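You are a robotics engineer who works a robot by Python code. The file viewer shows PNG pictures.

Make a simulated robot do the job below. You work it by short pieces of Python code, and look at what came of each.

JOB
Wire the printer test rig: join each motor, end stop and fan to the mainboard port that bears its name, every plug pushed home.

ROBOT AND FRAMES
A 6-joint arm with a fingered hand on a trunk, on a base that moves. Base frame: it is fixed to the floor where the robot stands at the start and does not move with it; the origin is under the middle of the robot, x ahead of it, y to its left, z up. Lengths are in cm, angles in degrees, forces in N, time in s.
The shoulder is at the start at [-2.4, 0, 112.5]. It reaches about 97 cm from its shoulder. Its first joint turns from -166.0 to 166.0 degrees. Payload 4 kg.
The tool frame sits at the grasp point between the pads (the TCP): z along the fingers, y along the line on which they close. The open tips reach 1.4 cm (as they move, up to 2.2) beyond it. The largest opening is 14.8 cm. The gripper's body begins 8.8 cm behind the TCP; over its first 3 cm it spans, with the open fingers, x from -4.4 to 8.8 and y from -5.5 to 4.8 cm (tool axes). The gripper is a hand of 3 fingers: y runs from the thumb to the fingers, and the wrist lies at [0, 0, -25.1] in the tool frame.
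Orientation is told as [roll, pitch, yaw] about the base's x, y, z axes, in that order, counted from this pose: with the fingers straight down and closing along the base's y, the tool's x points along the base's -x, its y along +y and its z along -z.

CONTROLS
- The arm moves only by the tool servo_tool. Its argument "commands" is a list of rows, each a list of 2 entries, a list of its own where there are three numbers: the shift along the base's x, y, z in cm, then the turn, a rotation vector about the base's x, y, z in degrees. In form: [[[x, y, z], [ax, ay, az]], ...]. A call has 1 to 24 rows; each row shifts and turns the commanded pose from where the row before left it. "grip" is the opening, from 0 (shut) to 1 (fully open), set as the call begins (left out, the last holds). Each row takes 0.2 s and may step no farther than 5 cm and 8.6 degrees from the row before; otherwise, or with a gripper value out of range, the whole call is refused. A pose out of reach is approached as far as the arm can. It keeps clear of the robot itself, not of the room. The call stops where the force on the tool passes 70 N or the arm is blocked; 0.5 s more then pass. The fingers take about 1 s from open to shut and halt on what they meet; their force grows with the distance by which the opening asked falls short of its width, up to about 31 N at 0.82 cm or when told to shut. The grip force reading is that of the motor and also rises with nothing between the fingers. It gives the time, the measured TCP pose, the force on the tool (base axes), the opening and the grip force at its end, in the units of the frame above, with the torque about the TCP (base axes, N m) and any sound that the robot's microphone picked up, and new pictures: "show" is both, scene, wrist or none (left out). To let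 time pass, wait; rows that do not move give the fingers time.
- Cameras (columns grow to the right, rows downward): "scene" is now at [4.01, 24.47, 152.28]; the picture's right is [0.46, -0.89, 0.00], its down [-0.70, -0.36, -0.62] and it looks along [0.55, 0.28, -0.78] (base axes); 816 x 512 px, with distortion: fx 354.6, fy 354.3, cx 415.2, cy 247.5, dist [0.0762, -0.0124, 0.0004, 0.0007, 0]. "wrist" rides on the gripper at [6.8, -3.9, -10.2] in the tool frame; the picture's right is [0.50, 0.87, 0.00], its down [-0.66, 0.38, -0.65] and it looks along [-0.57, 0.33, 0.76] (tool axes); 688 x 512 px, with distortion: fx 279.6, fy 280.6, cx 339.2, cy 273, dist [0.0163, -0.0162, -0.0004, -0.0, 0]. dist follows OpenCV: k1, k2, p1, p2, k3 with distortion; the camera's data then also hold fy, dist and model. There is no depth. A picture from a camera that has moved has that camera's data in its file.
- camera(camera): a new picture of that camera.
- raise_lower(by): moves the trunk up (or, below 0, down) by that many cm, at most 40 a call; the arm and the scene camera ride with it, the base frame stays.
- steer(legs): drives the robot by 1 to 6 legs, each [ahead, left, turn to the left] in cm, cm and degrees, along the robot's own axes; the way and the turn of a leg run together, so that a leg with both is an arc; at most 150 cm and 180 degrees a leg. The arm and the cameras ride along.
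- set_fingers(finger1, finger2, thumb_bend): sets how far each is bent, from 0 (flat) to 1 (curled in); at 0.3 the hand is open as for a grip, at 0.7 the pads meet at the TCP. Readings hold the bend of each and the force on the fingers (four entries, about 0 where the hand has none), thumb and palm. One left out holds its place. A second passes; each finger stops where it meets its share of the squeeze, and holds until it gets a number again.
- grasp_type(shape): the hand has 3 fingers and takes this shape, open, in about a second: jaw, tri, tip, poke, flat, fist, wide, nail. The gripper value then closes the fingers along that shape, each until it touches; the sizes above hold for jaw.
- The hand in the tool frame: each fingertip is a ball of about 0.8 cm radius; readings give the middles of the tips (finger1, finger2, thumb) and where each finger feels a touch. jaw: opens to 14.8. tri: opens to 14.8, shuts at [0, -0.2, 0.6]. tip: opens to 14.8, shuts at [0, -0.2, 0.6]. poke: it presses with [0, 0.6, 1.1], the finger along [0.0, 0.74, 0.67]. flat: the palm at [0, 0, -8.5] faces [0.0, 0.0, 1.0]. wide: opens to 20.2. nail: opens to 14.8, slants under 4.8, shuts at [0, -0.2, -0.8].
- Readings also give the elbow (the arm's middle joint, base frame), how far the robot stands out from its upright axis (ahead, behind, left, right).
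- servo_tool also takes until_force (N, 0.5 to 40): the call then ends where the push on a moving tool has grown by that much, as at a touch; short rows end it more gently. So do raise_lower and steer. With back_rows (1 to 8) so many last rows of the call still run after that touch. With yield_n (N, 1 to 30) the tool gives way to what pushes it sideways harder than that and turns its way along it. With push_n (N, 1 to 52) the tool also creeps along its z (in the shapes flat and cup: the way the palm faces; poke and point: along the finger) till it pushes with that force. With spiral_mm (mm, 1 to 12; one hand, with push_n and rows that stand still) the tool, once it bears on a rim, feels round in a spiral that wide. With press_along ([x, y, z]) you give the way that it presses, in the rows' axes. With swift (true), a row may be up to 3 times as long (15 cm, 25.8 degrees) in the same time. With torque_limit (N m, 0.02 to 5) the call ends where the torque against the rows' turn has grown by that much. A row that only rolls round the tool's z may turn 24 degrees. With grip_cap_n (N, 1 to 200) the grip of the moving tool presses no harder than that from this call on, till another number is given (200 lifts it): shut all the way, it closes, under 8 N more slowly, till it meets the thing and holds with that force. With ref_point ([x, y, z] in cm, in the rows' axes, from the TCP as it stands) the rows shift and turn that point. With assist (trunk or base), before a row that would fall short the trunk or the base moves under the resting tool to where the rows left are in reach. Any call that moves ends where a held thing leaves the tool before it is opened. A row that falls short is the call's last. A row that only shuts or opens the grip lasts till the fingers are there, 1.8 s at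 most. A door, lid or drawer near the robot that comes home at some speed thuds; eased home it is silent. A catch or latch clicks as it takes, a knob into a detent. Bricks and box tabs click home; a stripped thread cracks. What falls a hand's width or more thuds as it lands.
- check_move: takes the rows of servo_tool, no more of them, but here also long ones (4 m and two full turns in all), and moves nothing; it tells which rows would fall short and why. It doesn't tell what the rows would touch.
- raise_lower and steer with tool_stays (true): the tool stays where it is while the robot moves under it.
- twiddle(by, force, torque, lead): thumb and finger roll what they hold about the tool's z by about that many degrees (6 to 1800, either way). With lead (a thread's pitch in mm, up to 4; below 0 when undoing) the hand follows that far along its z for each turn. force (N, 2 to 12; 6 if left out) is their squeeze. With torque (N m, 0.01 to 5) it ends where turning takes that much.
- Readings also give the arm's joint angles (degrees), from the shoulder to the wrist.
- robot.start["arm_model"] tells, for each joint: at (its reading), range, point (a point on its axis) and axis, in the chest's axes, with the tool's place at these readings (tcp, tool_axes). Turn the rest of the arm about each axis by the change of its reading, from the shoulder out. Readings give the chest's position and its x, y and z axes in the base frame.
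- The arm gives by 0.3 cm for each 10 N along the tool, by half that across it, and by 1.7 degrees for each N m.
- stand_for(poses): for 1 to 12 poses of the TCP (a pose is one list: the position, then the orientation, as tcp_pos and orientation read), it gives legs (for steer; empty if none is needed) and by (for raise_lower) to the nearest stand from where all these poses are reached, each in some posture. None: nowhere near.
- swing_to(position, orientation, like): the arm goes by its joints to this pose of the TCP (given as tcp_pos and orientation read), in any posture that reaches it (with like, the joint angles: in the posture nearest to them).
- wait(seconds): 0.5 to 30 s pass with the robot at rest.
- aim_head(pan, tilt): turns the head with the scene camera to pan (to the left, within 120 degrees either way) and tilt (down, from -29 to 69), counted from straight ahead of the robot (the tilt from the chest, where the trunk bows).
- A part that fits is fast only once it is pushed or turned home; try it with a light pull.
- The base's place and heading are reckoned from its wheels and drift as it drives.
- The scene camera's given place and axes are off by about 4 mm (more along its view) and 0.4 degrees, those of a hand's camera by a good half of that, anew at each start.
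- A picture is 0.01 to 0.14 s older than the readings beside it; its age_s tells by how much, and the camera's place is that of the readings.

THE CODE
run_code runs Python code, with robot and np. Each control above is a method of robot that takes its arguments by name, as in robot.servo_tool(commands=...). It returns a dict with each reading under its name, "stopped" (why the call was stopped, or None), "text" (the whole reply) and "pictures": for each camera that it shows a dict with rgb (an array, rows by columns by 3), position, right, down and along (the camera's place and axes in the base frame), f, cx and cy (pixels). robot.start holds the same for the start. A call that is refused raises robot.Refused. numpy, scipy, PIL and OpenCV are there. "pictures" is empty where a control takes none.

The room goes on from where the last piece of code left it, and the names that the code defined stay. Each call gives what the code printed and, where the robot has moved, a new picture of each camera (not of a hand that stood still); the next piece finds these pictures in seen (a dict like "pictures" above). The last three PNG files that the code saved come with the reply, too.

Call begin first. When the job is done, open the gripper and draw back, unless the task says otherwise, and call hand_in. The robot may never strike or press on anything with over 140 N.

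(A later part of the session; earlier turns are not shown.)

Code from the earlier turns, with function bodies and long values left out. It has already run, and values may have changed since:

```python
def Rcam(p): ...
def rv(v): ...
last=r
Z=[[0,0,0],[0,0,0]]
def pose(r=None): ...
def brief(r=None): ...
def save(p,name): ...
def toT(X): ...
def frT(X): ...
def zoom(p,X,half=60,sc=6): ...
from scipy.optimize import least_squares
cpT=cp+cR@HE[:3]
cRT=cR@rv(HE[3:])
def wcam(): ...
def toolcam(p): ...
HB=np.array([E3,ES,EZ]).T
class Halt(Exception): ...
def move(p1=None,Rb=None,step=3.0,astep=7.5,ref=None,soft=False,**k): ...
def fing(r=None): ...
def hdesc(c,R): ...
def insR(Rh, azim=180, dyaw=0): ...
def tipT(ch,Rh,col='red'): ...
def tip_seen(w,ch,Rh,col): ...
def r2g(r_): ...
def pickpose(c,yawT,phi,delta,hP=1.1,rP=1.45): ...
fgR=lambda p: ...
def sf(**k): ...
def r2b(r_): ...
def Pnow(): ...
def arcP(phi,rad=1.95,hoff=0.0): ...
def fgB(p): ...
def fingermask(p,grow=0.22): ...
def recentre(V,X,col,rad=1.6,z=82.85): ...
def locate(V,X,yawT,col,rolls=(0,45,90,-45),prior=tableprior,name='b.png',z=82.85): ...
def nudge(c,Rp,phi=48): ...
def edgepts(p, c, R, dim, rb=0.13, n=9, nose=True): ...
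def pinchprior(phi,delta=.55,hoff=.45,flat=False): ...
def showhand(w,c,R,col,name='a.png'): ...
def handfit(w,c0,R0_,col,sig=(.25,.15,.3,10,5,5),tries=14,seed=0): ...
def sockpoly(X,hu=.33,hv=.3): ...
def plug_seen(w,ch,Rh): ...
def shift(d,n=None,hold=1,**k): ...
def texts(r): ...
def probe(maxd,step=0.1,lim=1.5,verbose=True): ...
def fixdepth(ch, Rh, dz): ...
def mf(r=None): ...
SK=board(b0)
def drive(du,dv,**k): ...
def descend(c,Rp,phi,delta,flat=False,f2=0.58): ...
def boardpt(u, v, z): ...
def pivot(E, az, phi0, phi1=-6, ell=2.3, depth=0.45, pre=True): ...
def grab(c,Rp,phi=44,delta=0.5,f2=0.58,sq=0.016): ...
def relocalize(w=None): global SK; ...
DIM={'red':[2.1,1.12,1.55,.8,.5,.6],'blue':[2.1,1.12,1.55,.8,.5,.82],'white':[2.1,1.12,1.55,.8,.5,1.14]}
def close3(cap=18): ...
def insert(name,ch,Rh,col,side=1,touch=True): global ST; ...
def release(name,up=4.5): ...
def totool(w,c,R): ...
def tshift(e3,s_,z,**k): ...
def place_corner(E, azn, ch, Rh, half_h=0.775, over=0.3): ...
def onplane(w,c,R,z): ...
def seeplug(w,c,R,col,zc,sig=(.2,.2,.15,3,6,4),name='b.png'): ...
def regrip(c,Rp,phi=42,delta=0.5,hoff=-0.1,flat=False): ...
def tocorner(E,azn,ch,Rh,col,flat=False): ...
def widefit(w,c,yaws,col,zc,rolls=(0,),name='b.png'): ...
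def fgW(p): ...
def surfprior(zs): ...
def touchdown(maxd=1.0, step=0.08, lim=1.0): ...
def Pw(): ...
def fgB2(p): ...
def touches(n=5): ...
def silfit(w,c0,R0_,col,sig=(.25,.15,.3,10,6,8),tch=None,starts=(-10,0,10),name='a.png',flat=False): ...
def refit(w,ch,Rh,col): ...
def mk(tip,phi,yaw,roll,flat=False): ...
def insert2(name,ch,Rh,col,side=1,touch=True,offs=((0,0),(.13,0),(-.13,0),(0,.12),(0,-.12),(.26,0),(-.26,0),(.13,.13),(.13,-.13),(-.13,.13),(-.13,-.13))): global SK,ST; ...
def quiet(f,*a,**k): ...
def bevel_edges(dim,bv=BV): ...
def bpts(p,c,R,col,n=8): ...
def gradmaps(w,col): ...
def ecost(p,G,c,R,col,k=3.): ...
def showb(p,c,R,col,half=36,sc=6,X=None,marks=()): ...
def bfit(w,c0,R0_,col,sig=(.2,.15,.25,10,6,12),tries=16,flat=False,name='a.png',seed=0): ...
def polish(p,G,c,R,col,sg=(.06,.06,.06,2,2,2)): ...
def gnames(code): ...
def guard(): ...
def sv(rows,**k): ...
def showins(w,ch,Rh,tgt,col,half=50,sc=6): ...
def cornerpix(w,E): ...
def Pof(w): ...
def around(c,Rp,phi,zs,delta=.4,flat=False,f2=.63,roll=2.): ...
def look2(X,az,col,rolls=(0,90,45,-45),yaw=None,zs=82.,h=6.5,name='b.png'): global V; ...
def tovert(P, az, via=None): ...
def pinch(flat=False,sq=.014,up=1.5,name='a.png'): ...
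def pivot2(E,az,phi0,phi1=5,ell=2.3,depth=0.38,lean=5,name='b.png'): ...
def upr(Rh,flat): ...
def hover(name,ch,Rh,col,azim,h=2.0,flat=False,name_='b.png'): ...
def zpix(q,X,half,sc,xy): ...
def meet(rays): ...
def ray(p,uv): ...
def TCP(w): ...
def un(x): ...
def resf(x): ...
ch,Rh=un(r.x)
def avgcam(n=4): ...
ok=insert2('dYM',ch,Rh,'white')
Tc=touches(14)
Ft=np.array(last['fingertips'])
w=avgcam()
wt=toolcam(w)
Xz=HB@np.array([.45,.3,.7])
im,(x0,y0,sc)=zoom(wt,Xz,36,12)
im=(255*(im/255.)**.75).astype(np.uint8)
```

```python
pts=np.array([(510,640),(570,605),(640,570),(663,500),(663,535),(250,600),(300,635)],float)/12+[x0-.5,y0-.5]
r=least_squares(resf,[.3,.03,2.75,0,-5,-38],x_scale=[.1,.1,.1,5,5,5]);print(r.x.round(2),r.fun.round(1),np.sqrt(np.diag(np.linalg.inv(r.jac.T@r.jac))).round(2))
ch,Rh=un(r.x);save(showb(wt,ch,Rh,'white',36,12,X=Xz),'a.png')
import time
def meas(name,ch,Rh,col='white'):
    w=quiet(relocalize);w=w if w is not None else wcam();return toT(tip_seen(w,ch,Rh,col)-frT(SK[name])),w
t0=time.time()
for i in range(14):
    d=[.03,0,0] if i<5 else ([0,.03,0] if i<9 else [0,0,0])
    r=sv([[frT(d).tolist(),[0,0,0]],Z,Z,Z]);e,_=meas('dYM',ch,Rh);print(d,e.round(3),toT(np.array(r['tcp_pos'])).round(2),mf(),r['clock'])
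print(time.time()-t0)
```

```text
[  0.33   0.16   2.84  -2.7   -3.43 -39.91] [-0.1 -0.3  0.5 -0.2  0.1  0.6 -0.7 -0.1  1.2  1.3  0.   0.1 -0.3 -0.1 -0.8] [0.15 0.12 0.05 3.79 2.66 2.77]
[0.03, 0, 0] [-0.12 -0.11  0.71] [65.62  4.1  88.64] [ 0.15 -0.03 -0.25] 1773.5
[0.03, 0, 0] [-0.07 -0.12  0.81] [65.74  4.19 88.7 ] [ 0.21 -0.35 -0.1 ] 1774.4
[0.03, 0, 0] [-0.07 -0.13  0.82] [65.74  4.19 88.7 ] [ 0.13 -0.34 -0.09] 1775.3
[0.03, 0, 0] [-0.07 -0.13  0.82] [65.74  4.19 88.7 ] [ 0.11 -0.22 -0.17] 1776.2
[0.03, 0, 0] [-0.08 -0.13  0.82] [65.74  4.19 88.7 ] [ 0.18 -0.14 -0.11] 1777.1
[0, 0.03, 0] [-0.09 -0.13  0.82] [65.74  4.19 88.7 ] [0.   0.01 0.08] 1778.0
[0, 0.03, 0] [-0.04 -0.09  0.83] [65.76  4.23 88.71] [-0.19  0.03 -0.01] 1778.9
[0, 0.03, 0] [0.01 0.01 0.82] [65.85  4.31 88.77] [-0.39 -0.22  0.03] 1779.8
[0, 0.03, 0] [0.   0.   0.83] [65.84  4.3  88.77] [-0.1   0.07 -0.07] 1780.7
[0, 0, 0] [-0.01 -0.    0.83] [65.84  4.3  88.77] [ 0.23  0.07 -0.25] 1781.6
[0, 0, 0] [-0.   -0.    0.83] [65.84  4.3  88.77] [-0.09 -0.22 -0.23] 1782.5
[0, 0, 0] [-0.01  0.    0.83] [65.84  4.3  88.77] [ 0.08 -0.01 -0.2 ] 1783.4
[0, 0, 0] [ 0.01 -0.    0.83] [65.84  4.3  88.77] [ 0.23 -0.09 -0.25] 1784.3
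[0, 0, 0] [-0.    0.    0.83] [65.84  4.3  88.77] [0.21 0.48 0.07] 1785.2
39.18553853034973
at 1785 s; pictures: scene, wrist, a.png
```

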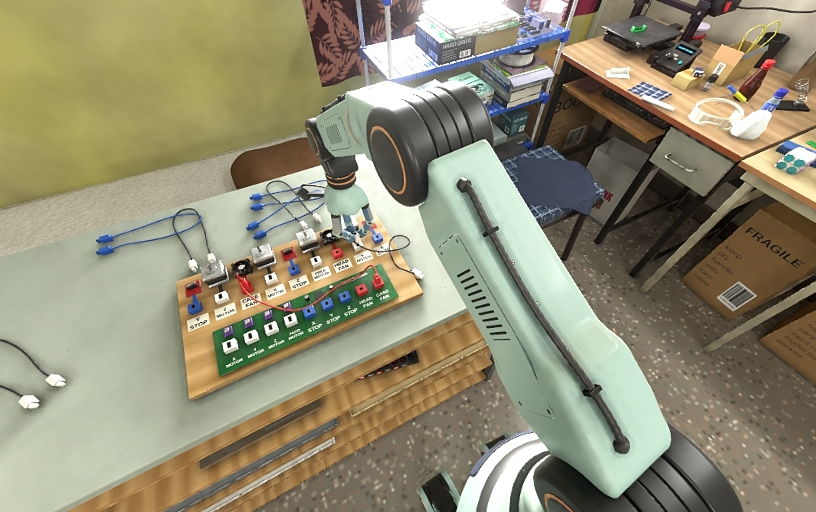

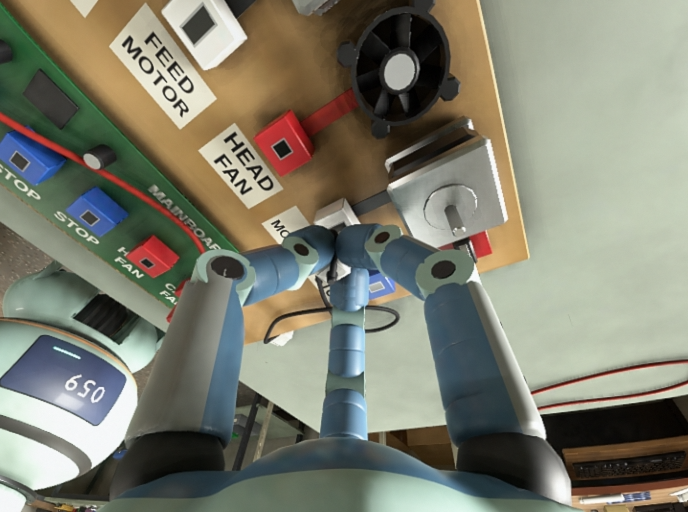

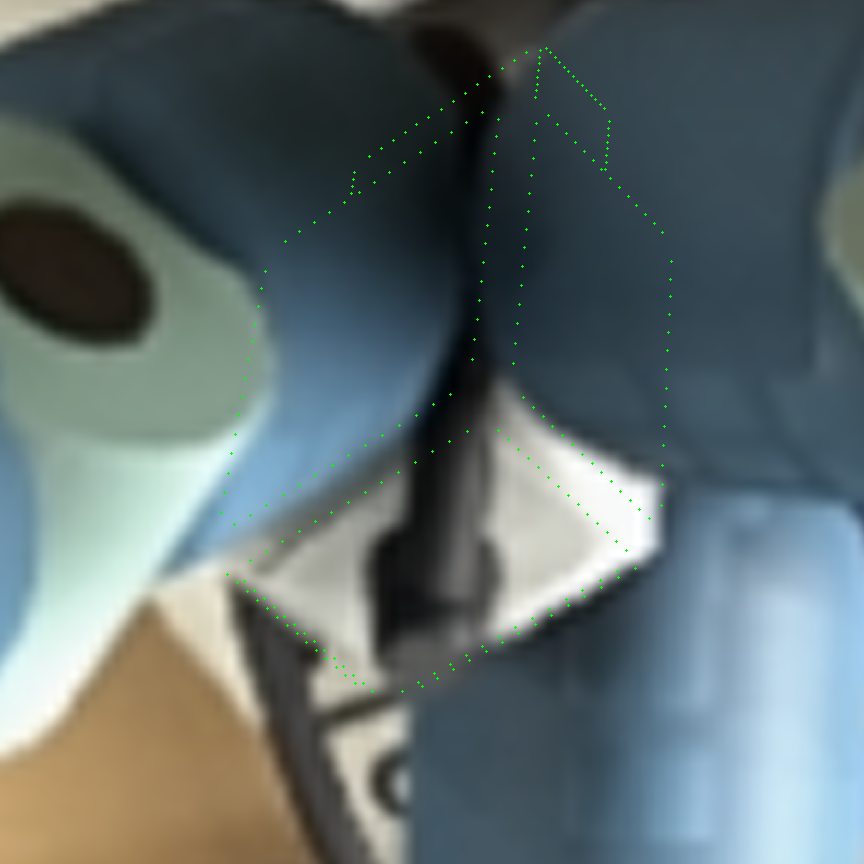

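```python
def tiltR(tu,tv):
    # hand leans toward +u by tu and toward +v by tv (degrees)
    return rv(frT([-tv,tu,0]))
def lowK(ch,Rh,R,col):
    d=DIM[col];C=[tipT(ch,Rh,col)+Rh[:,1]*a*d[4]/2+Rh[:,2]*b*d[5]/2 for a in(-1,1) for b in(-1,1)]
    return min(C,key=lambda x:(R@x)[2])
def seenpt(name,K):
    w=quiet(relocalize);return toT(w['position']+Rcam(w)@cRT.T@(K-cpT)-frT(SK[name])),w
def stp(d,n=4):
    r=sv([[frT(d).tolist(),[0,0,0]]]+[Z]*n)
    if r['stopped']: raise Halt(r['stopped'])
    return mf()
def goK(name,K,tgt,tol=.07,it=3):
    for i in range(it):
        e,w=seenpt(name,K)
        if np.abs(e-tgt).max()<tol: break
        shift(frT(np.array(tgt)-e),n=2,hold=2)
    else: e,w=seenpt(name,K)
    return e,w
Ri=insR(upr(Rh,True),270);Rt=tiltR(-18,-18)@Ri;K=lowK(ch,Rh,Rt,'white');print(toT(Rt@(K-tipT(ch,Rh,'white'))),toT(Rt@Rh[:,0]))
move(frT(SK['dYM'])+[0,0,.8]-Rt@K,Rt,ref=K,step=.5,astep=4)
e,w=goK('dYM',K,[-.15,-.05,.3]);print(e);fing()
for i in range(14):
    F=stp([0,0,-.06]);e,w=seenpt('dYM',K);print(e,F)
    if F[2]>.8: break
save(showins(w,ch,Rh,frT(SK['dYM']),'white',45,8),'a.png');fing()
```

```text
[-0.53 -0.21 -0.25] [ 0.3  0.3 -0.9]
[-0.09 -0.1   0.37]
tips(e3,s,z) [[-0.56, -0.61, 0.42], [1.16, -0.63, 0.63], [-0.5, 0.94, 0.53]] touch [[-0.25, -0.11, 0.45], [0.77, -0.2, 0.63], [-0.12, 0.6, 0.52]] ff [5.2, 9.3, 0.0, 0.0, 8.9, 0.0] gf 9.4 F [0.2, 0.7, -0.6]
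[-0.04 -0.12  0.3 ] [ 0.03 -0.05  0.09]
[-0.04 -0.12  0.24] [-0.18  0.24 -0.06]
[-0.01 -0.07  0.  ] [ 0.04 -0.04 -0.11]
[ 0.07 -0.12  0.02] [-0.11  0.1  -0.19]
[ 0.07 -0.13 -0.01] [-0.05 -0.28 -0.13]
[-0.02 -0.09  0.  ] [ 0.09  0.16 -0.01]
[-0.02 -0.09 -0.16] [-0.02  0.18  0.18]
[-0.02 -0.09 -0.16] [0.18 0.08 0.52]
[-0.04 -0.1  -0.21] [-0.05 -0.1   1.57]
tips(e3,s,z) [[-0.56, -0.61, 0.42], [1.16, -0.63, 0.63], [-0.5, 0.94, 0.53]] touch [[-0.14, -0.08, 0.43], [0.88, -0.3, 0.57], [-0.11, 0.57, 0.43]] ff [5.2, 9.3, 0.0, 0.1, 8.9, 0.0] gf 9.8 F [0.0, 0.1, 1.6]
at 1800 s; pictures: scene, wrist, a.png
```

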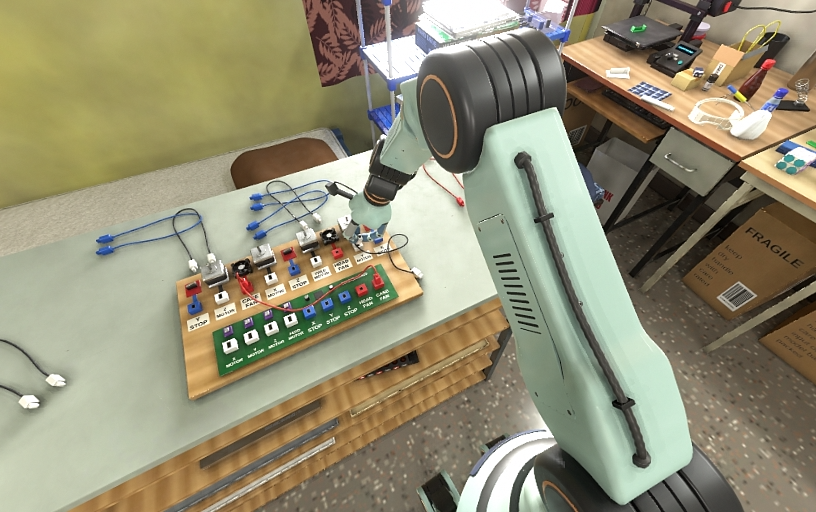

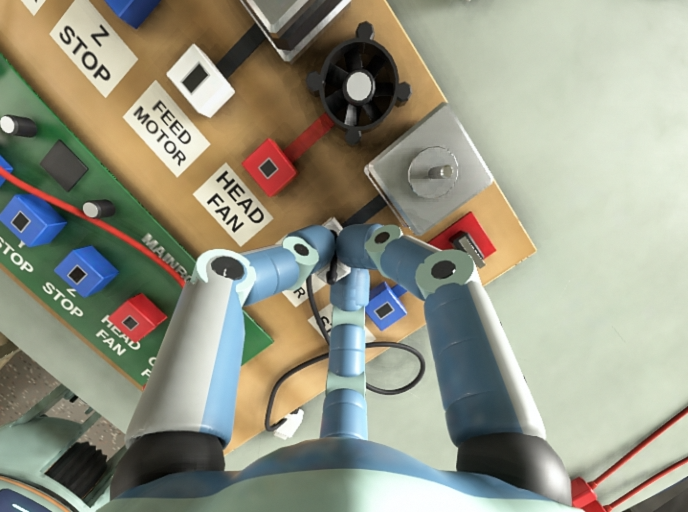

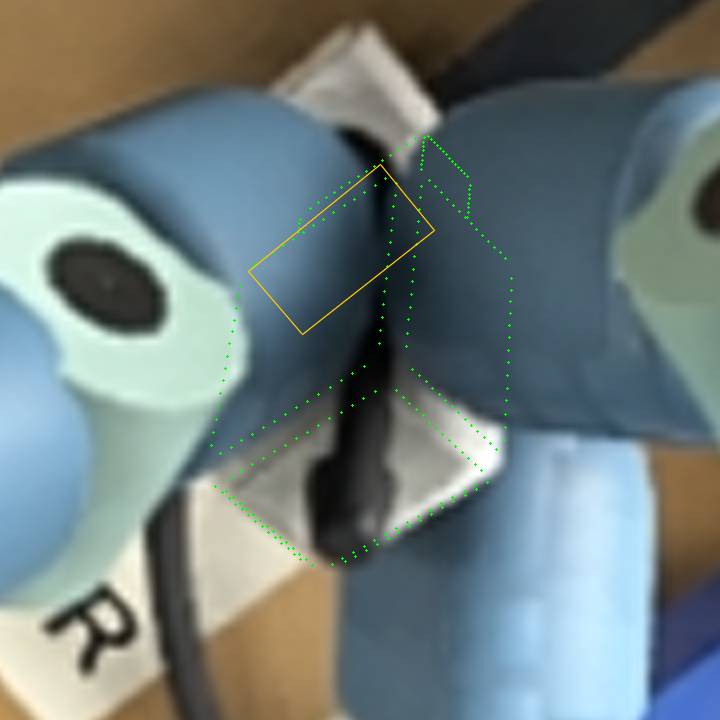

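```python
F=mf()
for i in range(16):
    dz=float(np.clip((F[2]-1.0)/25,-.05,.05))
    F=stp([-.06,0,dz]);e,w=seenpt('dYM',K);print(e,F)
    if F[0]>1.3 or e[0]<-.85: break
save(showins(w,ch,Rh,frT(SK['dYM']),'white',45,8),'a.png');fing()
```

```text
[-0.04 -0.1  -0.21] [-0.16 -0.25  1.64]
[-0.12 -0.08 -0.26] [ 0.14 -0.63  0.13]
[-0.21 -0.05 -0.16] [ 0.5  -0.55  0.55]
[-0.31 -0.07 -0.26] [ 0.49 -0.96  0.38]
[-0.39 -0.05 -0.37] [ 0.44 -0.9   0.06]
[-0.39 -0.05 -0.37] [ 0.19 -1.26 -0.17]
[-0.39 -0.05 -0.37] [ 0.15 -0.67  0.15]
[-0.41 -0.08 -0.42] [-0.31 -0.96  1.61]
[-0.41 -0.09 -0.4 ] [ 0.07 -0.4   0.19]
[-0.5  -0.06 -0.34] [ 0.48 -0.49  2.15]
[-0.5  -0.09 -0.29] [ 0.45 -0.93  1.45]
[-0.57 -0.07 -0.24] [ 0.8  -0.95  0.63]
[-0.7  -0.04 -0.34] [ 1.43 -0.92  1.18]
tips(e3,s,z) [[-0.56, -0.61, 0.42], [1.13, -0.62, 0.48], [-0.6, 0.89, 0.52]] touch [[-0.3, -0.2, 0.48], [0.78, -0.3, 0.57], [-0.09, 0.62, 0.57]] ff [8.1, 12.4, 0.0, 0.1, 11.1, 0.0] gf 14.2 F [1.5, -0.2, 1.1]
at 1814 s; pictures: scene, wrist, a.png
```

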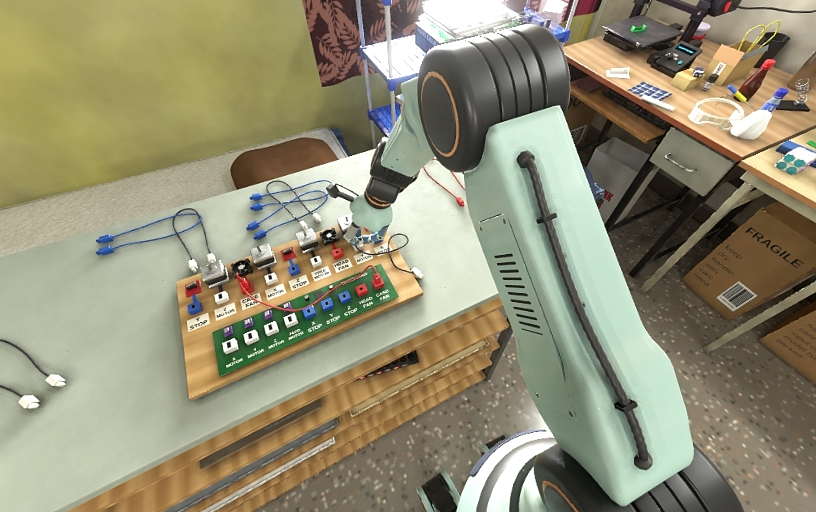

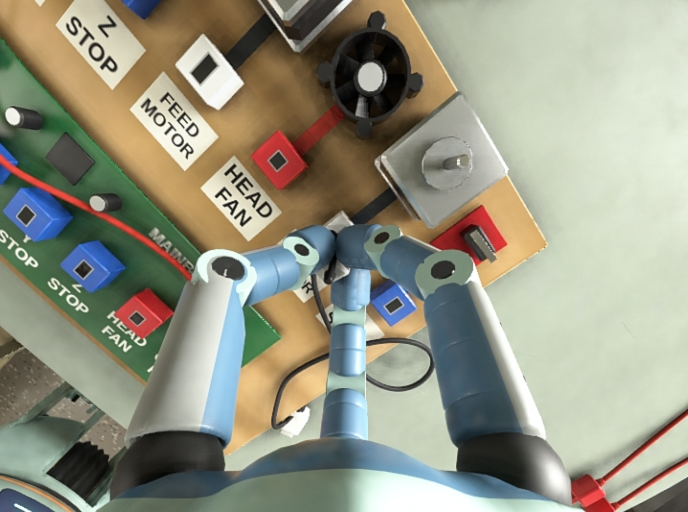

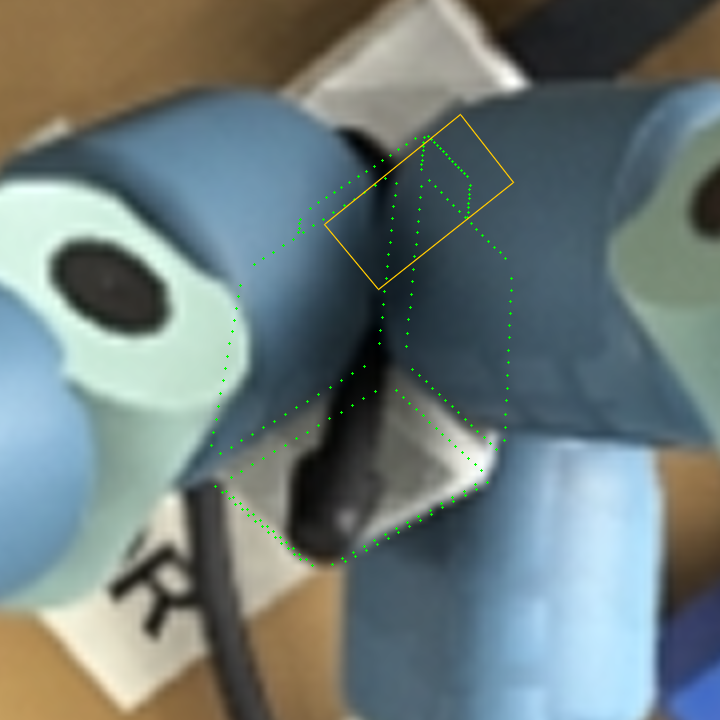

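```python
def rstep(d,rot,K,n=3):
    R=pose()[1];r=sv([[frT(d).tolist(),frT(rot).tolist()]]+[Z]*n,ref_point=(R@K).tolist())
    if r['stopped']: raise Halt(r['stopped'])
    return mf()
F=mf();g=[]
for i in range(9):
    d=np.clip([F[0]*.06,F[1]*.06,(F[2]-1.5)/25],-.08,.08)
    F=rstep(d,[-2,2.3,0],K);e,w=seenpt('dYM',K);print(e,F,last['finger forces'])
    if i%3==2: g.append(showins(w,ch,Rh,frT(SK['dYM']),'white',40,6))
    if np.linalg.norm(F)>6: break
save(np.hstack(g),'a.png');fing()
```

```text
[-0.61 -0.07 -0.35] [-0.03 -1.04  3.78] [8.2, 13.1, 0.0, 0.0, 12.4, 0.0]
[-0.62 -0.16 -0.29] [ 0.34 -0.26  2.09] [7.4, 12.3, 0.0, 0.1, 12.4, 0.0]
[-0.63 -0.14 -0.21] [-0.09 -0.87  1.15] [5.6, 10.4, 0.0, 0.0, 9.6, 0.0]
[-0.63 -0.18 -0.22] [0.37 0.19 2.43] [7.6, 12.6, 0.1, 0.0, 12.8, 0.1]
[-0.62 -0.18 -0.19] [-0.03 -0.39  3.03] [8.0, 12.8, 0.0, 0.0, 12.9, 0.0]
[-0.61 -0.19 -0.15] [ 0.06 -0.08  1.14] [5.6, 10.5, 0.0, 0.1, 9.9, 0.0]
[-0.62 -0.17 -0.15] [-0.13 -0.11  2.69] [7.4, 12.9, 0.0, 0.0, 13.2, 0.0]
[-0.63 -0.19 -0.1 ] [-0.06  0.94  2.92] [7.7, 12.6, 0.0, 0.0, 13.3, 0.0]
[-0.61 -0.2   0.01] [-0.19  0.45  0.87] [5.8, 9.7, 0.1, 0.0, 9.8, 0.0]
tips(e3,s,z) [[-0.62, -0.57, 0.41], [1.05, -0.68, 0.46], [-0.55, 0.91, 0.55]] touch [[-0.16, -0.14, 0.51], [0.75, -0.34, 0.65], [-0.22, 0.61, 0.62]] ff [5.8, 9.7, 0.1, 0.0, 9.8, 0.0] gf 9.9 F [0.1, 1.0, 0.7]
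at 1823 s; pictures: scene, wrist, a.png
```

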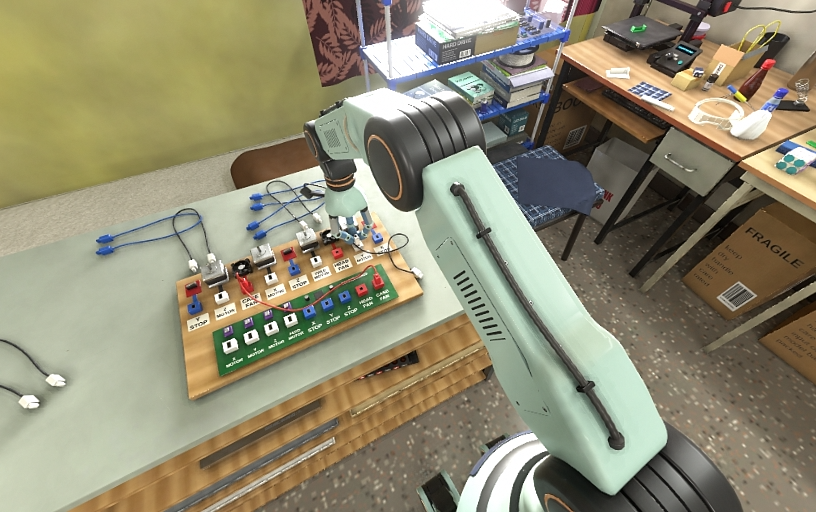

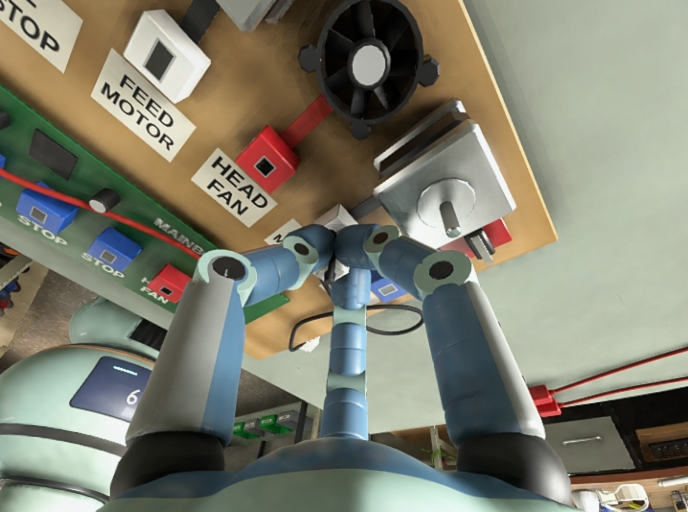

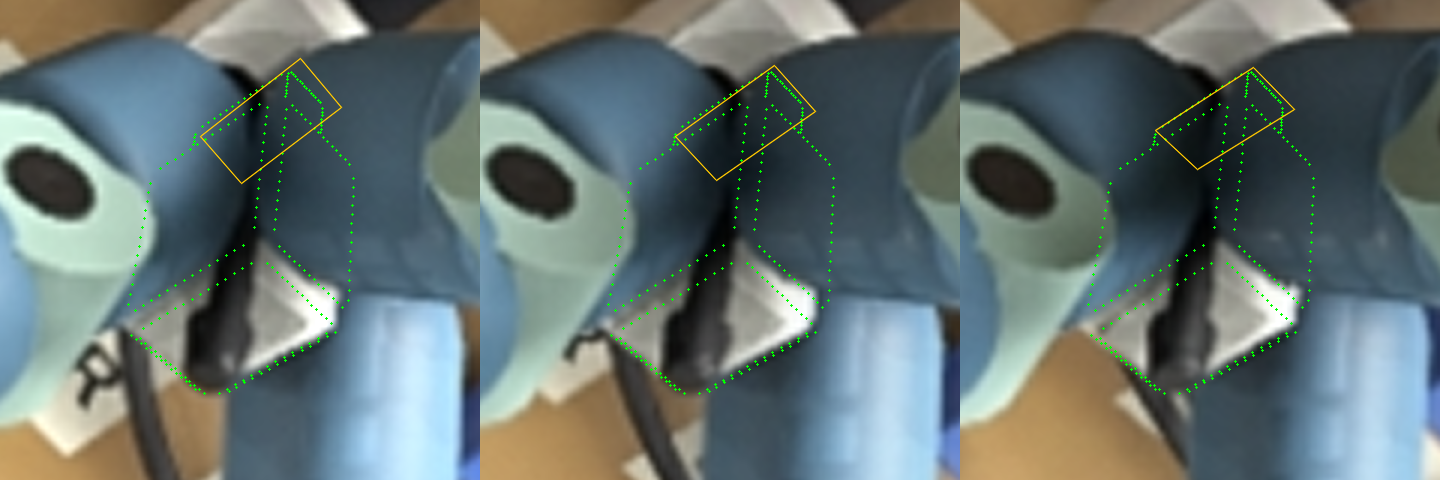

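```python
def step2(rot,K,name,fz=2.,lat=(0,0),d0=(0,0,0),ks=.06):
    F=mf();d=np.clip([(F[0]-lat[0])*ks,(F[1]-lat[1])*ks,(F[2]-fz)/28],-.09,.09)+np.array(d0)
    F=rstep(d,rot,K);e,w=seenpt(name,K);return e,F,w
for i in range(4):
    e,F,w=step2([1.5,-2.7,0],K,'dYM');print('tilt',e,F,round(e[2]+F[2]/32,2))
a=0
for da in (-2,-2,-2,-2,-2,0,2,2,2,2,2,2,2):
    a+=da;e,F,w=step2([0,0,da],K,'dYM',2.,(.2,.3));print(a,e,F,round(e[2]+F[2]/32,2),last['finger forces'][:2])
    if e[2]+F[2]/32<-.38 or np.linalg.norm(F)>6: break
save(showins(w,ch,Rh,frT(SK['dYM']),'white',40,9),'a.png');fing()
```

```text
tilt [-0.69 -0.22 -0.05] [0.17 0.68 0.89] -0.02
tilt [-0.67 -0.19 -0.09] [0.67 0.46 2.56] -0.01
tilt [-0.61 -0.2  -0.16] [0.25 0.07 0.63] -0.14
tilt [-0.54 -0.16 -0.12] [ 0.04 -0.46  1.53] -0.07
-2 [-0.57 -0.14 -0.21] [0.18 0.08 2.21] -0.14 [8.3, 13.1]
-4 [-0.59 -0.17 -0.16] [0.67 1.62 2.58] -0.08 [8.6, 12.5]
-6 [-0.59 -0.14 -0.07] [-0.15  0.78  0.79] -0.05 [5.7, 9.4]
-8 [-0.6  -0.09 -0.07] [0.28 0.2  1.78] -0.01 [5.8, 9.5]
-10 [-0.53 -0.11 -0.22] [-0.22  0.55  1.59] -0.17 [7.3, 11.4]
-10 [-0.51 -0.11 -0.22] [-0.53  0.7   1.73] -0.17 [5.5, 9.8]
-8 [-0.62 -0.06 -0.21] [0.26 0.12 1.34] -0.17 [5.5, 10.5]
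-6 [-0.58 -0.03 -0.2 ] [ 0.03 -0.45  2.38] -0.13 [7.7, 13.2]
-4 [-0.59 -0.06 -0.15] [-0.01 -0.24  0.86] -0.12 [5.8, 10.5]
-2 [-0.59 -0.08 -0.22] [ 0.01 -0.16 -0.09] -0.22 [5.6, 10.5]
0 [-0.59 -0.11 -0.18] [0.27 0.16 2.06] -0.11 [7.4, 12.9]
2 [-0.6  -0.14 -0.17] [0.42 0.5  2.91] -0.08 [7.5, 13.4]
4 [-0.59 -0.11 -0.18] [-0.02 -1.12  3.32] -0.08 [7.4, 14.6]
tips(e3,s,z) [[-0.49, -0.48, 0.45], [1.09, -0.56, 0.59], [-0.59, 0.88, 0.56]] touch [[-0.16, -0.13, 0.42], [0.65, -0.34, 0.65], [-0.15, 0.6, 0.64]] ff [7.4, 14.6, 0.0, 0.0, 13.6, 0.0] gf 13.9 F [0.6, -1.5, 2.6]
at 1839 s; pictures: scene, wrist, a.png
```

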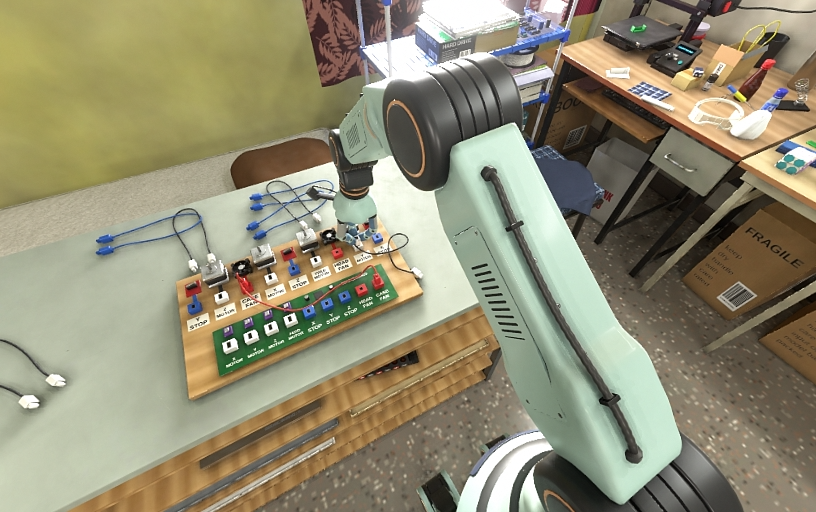

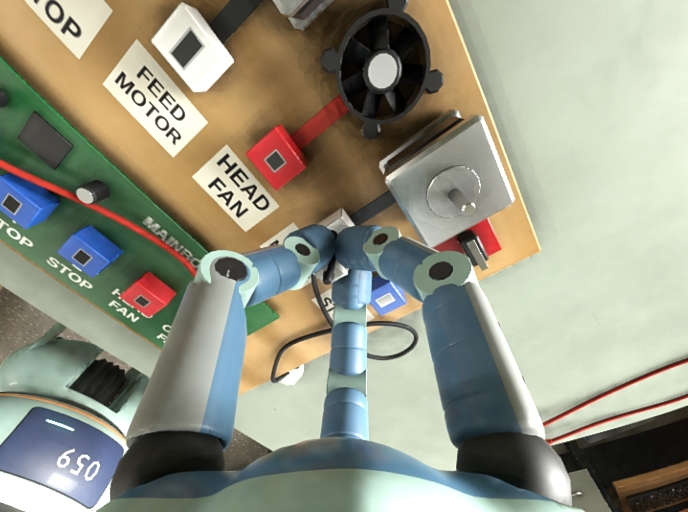

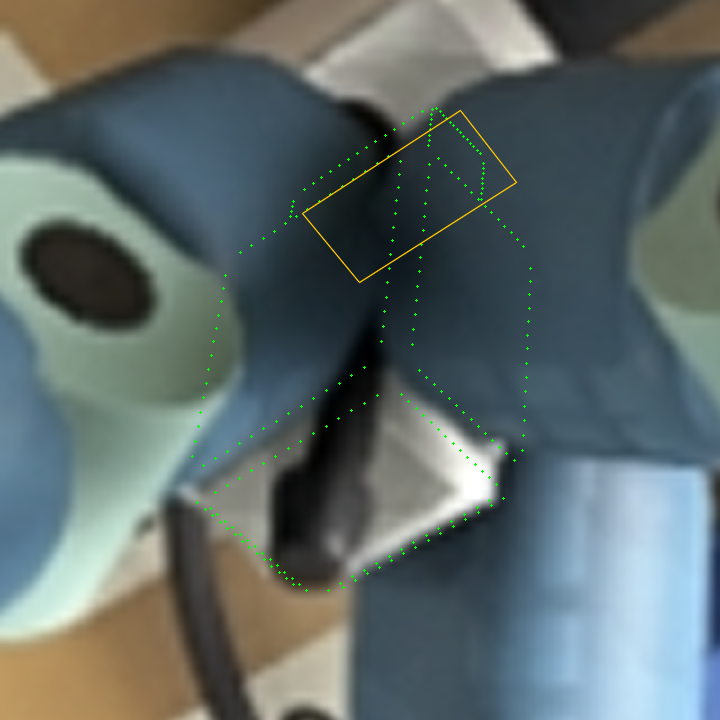

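```python
for i in range(3):
    e,F,w=step2([3,-1,-2],K,'dYM',1.);print('tilt',e,F,round(e[2]+F[2]/32,2))
for i in range(12):
    e,F,w=step2([0,0,0],K,'dYM',1.,(.5,1.8),ks=.05);print('side',e,F,round(e[2]+F[2]/32,2),last['finger forces'][:2])
    if F[1]>1.6 and F[1]>F[2]*.8: break
save(showins(w,ch,Rh,frT(SK['dYM']),'white',40,9),'a.png');fing()
```

```text
tilt [-0.57 -0.18 -0.19] [-0.01  0.91  0.53] -0.17
tilt [-0.62 -0.21 -0.22] [0.58 1.34 1.97] -0.16
tilt [-0.62 -0.15 -0.27] [0.15 0.33 2.81] -0.18
side [-0.7  -0.12 -0.17] [ 0.77 -0.23  0.98] -0.14 [6.4, 10.6]
side [-0.69 -0.23 -0.18] [0.86 1.79 0.83] -0.16 [7.2, 11.6]
tips(e3,s,z) [[-0.49, -0.48, 0.45], [1.01, -0.7, 0.5], [-0.59, 0.88, 0.56]] touch [[-0.15, -0.1, 0.47], [0.58, -0.34, 0.46], [-0.29, 0.62, 0.53]] ff [7.2, 11.6, 0.0, 0.0, 13.6, 0.0] gf 14.0 F [-0.5, 1.6, 1.2]
at 1844 s; pictures: scene, wrist, a.png
```

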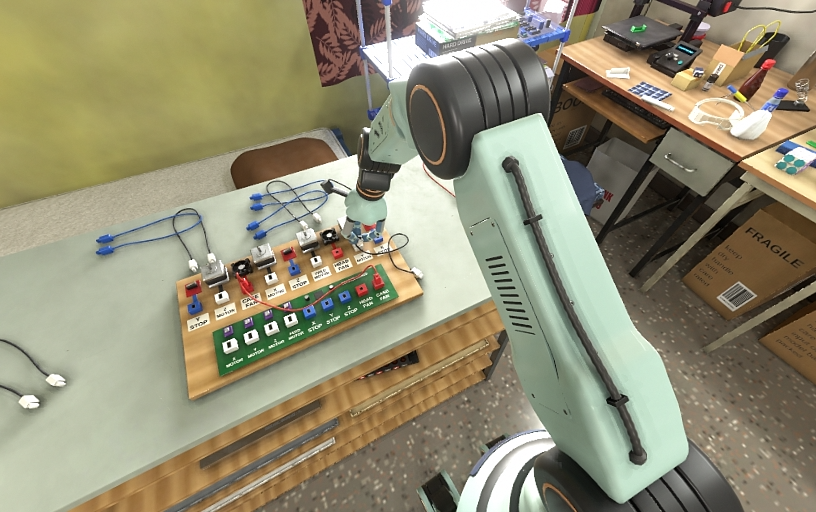

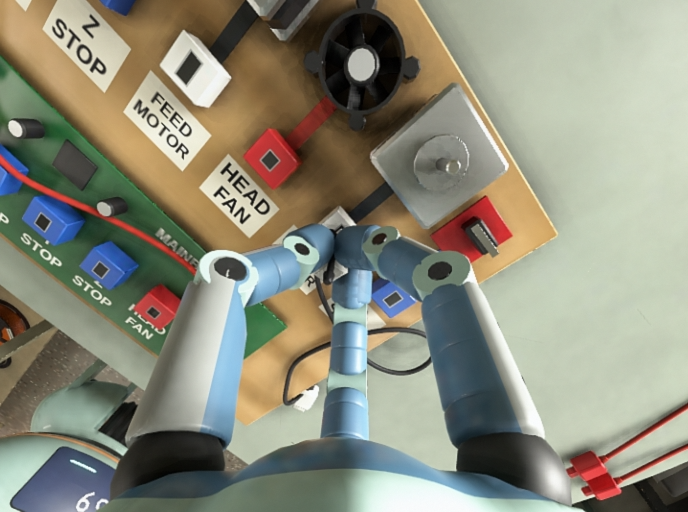

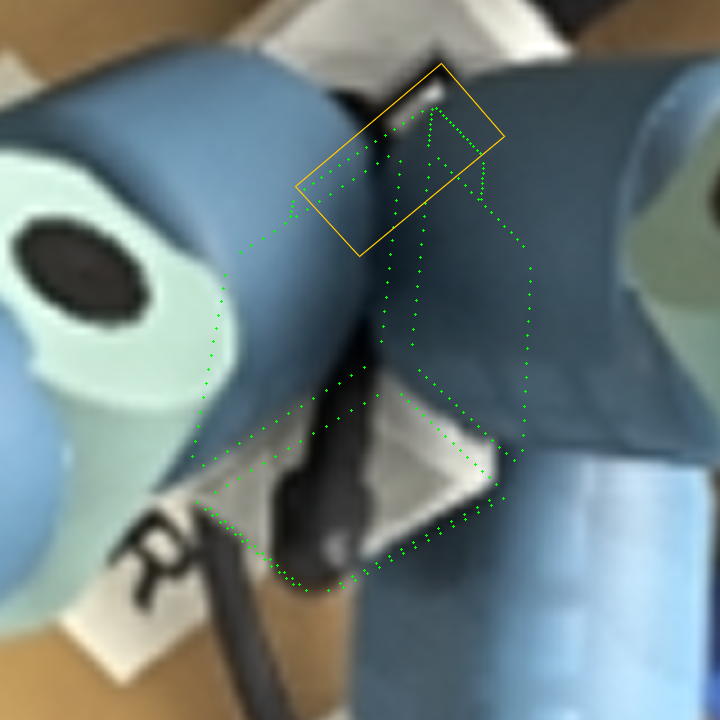

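```python
g=[]
for i in range(8):
    e,F,w=step2([-2,1.8,0],K,'dYM',1.8,(.6,1.0),ks=.04);print(e,F,round(e[2]+F[2]/32,2),last['finger forces'][:2])
    if i%3==1: g.append(showins(w,ch,Rh,frT(SK['dYM']),'white',40,6))
    if np.linalg.norm(F)>7: break
save(np.hstack(g),'a.png');fing()
```

```text
[-0.62 -0.22 -0.2 ] [-0.21  0.67  2.36] -0.13 [7.4, 12.1]
[-0.68 -0.25 -0.19] [0.16 0.83 1.56] -0.14 [6.1, 10.2]
[-0.64 -0.2  -0.13] [0.24 0.44 1.45] -0.08 [5.9, 10.4]
[-0.66 -0.27 -0.14] [-0.01  1.48  0.91] -0.11 [5.2, 9.8]
[-0.66 -0.19 -0.05] [0.28 0.37 1.81] 0.01 [7.8, 12.4]
[-0.66 -0.18 -0.19] [0.6  0.64 2.35] -0.12 [8.4, 13.3]
[-0.67 -0.21 -0.03] [0.5  1.31 2.59] 0.05 [8.1, 12.9]
[-0.65 -0.13 -0.16] [0.67 1.17 2.62] -0.08 [8.4, 12.9]
tips(e3,s,z) [[-0.49, -0.48, 0.45], [0.9, -0.73, 0.48], [-0.47, 0.91, 0.63]] touch [[-0.17, -0.07, 0.46], [0.58, -0.41, 0.46], [-0.2, 0.58, 0.59]] ff [8.4, 12.9, 0.1, 0.1, 14.3, 0.1] gf 13.6 F [-0.1, 1.4, 2.6]
at 1852 s; pictures: scene, wrist, a.png
```

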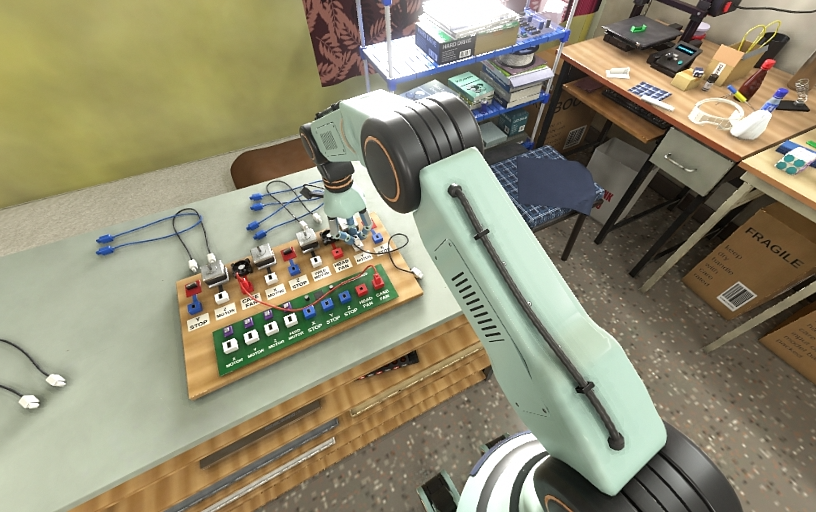

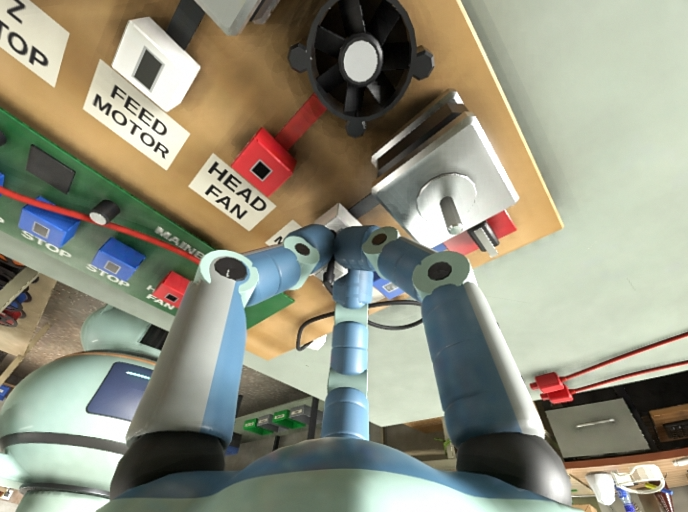

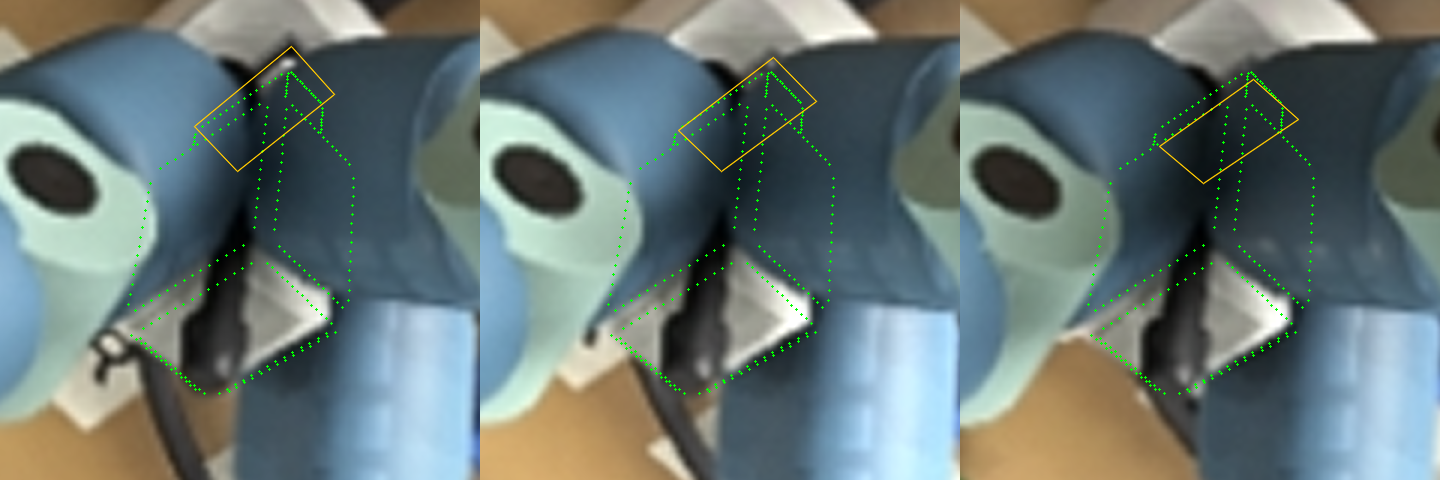

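```python
g=[]
for i in range(10):
    fz=min(2.5+.6*i,5.5)
    e,F,w=step2([1 if i<3 else 0,0,0],K,'dYM',fz,(0,0),ks=.07);print(e,F,round(e[2]+F[2]/32,2),last['finger forces'],texts(last))
    if i%4==1: g.append(showins(w,ch,Rh,frT(SK['dYM']),'white',40,6))
    if np.linalg.norm(F)>8 or last['gripper_width']<.2: break
save(np.hstack(g),'a.png');fing()
```

```text
[-0.58 -0.19 -0.09] [-0.45  0.47  2.72] -0.0 [7.9, 13.3, 0.0, 0.0, 14.0, 0.1] []
[-0.55 -0.14 -0.11] [-0.42  0.09  1.51] -0.06 [5.1, 10.4, 0.0, 0.1, 10.8, 0.1] []
[-0.59 -0.2  -0.18] [1.19 1.37 3.85] -0.06 [7.9, 13.2, 0.1, 0.0, 14.8, 0.0] []
[-0.61 -0.17 -0.18] [1.41 0.74 4.54] -0.04 [8.2, 13.2, 0.0, 0.0, 14.5, 0.0] []
[-0.66 -0.12 -0.03] [-0.27  0.    4.21] 0.1 [7.7, 13.6, 0.0, 0.0, 13.8, 0.0] []
[-0.63 -0.11 -0.05] [-0.78 -0.96  5.79] 0.13 [7.4, 14.0, 0.0, 0.0, 13.8, 0.0] []
[-0.62 -0.14 -0.06] [-0.43  0.55  6.73] 0.15 [7.6, 13.6, 0.1, 0.1, 14.6, 0.1] []
[-0.65 -0.09 -0.06] [-0.27 -0.46  6.7 ] 0.15 [7.6, 14.1, 0.1, 0.1, 13.7, 0.0] []
[-0.68 -0.09 -0.03] [ 0.98 -0.01  4.99] 0.12 [7.9, 13.7, 0.1, 0.1, 13.9, 0.0] []
[-0.64 -0.09 -0.04] [-0.63 -1.24  4.14] 0.09 [7.2, 14.0, 0.0, 0.0, 13.6, 0.0] []
tips(e3,s,z) [[-0.49, -0.48, 0.45], [0.94, -0.76, 0.46], [-0.51, 0.88, 0.6]] touch [[-0.03, -0.1, 0.56], [0.54, -0.38, 0.45], [-0.2, 0.57, 0.61]] ff [7.2, 14.0, 0.0, 0.0, 13.6, 0.0] gf 14.4 F [-0.7, -1.0, 4.2]
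at 1861 s; pictures: scene, wrist, a.png
```

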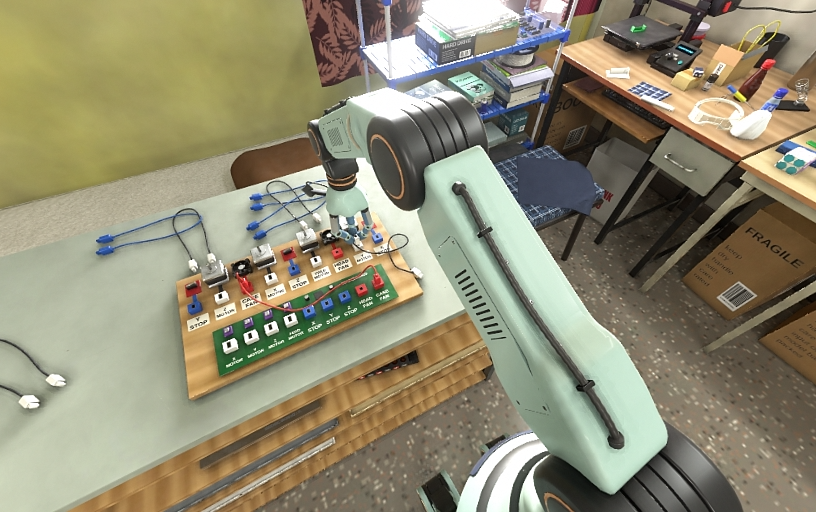

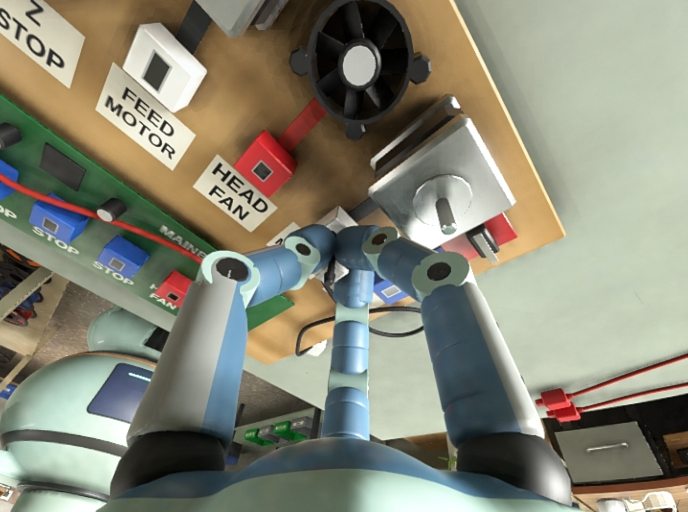

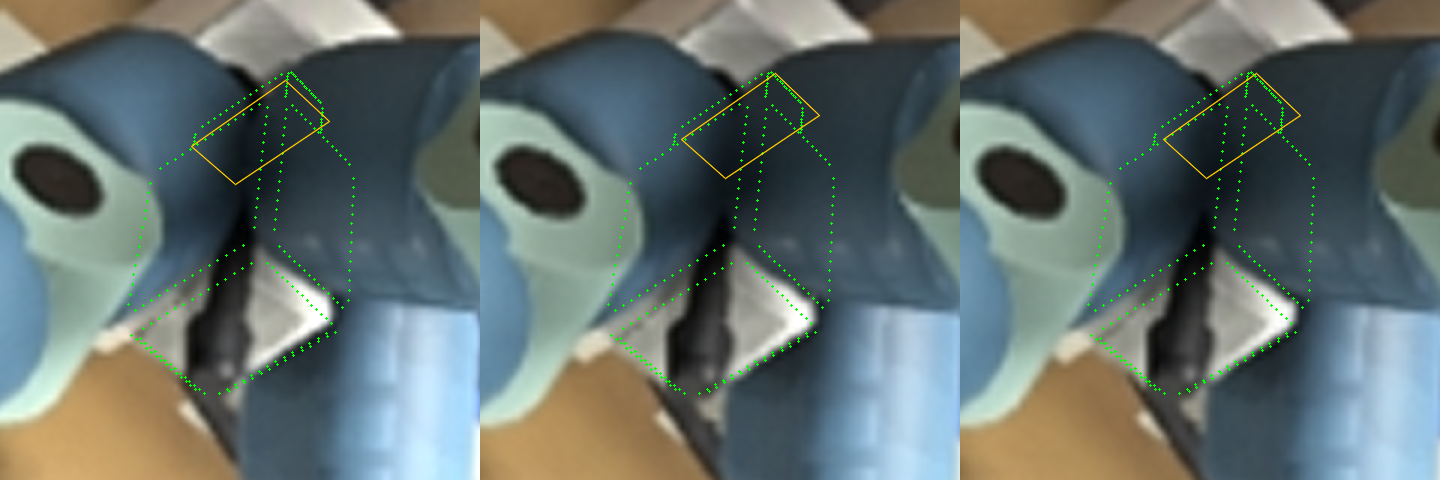

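```python
shift([0,0,.45],hold=3);print(mf())
Tc=touches(14); Ft=np.array(last['fingertips']); print((Tc@HB).round(2),((Tc-Ft)@HB).round(2),np.linalg.norm(Tc-Ft,axis=1));fing()
w=avgcam(6);wt=toolcam(w)
im,(x0,y0,sc)=zoom(wt,Xz,36,12);print(x0,y0)
im=(255*(im/255.)**.75).astype(np.uint8);save(im,'a.png')
print(toT(pose()[1]@Rh[:,0]),toT(pose()[1]@Rh[:,2]))
save(zoom(w,frT(SK['dFM']),22,16)[0],'b.png')
```

```text
[-0.73 -0.37 -0.61]
[[-0.13 -0.19  0.52]
 [ 0.59 -0.37  0.61]
 [-0.22  0.58  0.6 ]] [[ 0.36  0.29  0.08]
 [-0.35  0.4   0.15]
 [ 0.33 -0.4   0.01]] [0.47 0.55 0.52]
tips(e3,s,z) [[-0.49, -0.48, 0.45], [0.94, -0.76, 0.46], [-0.55, 0.97, 0.59]] touch [[-0.12, -0.22, 0.51], [0.59, -0.36, 0.63], [-0.24, 0.55, 0.62]] ff [6.3, 11.1, 0.0, 0.0, 10.3, 0.0] gf 10.0 F [0.2, -0.3, -0.2]
296 227
[-0.05  0.03 -1.  ] [-1.    0.06  0.05]
at 1866 s; pictures: scene, wrist, a.png, b.png
```

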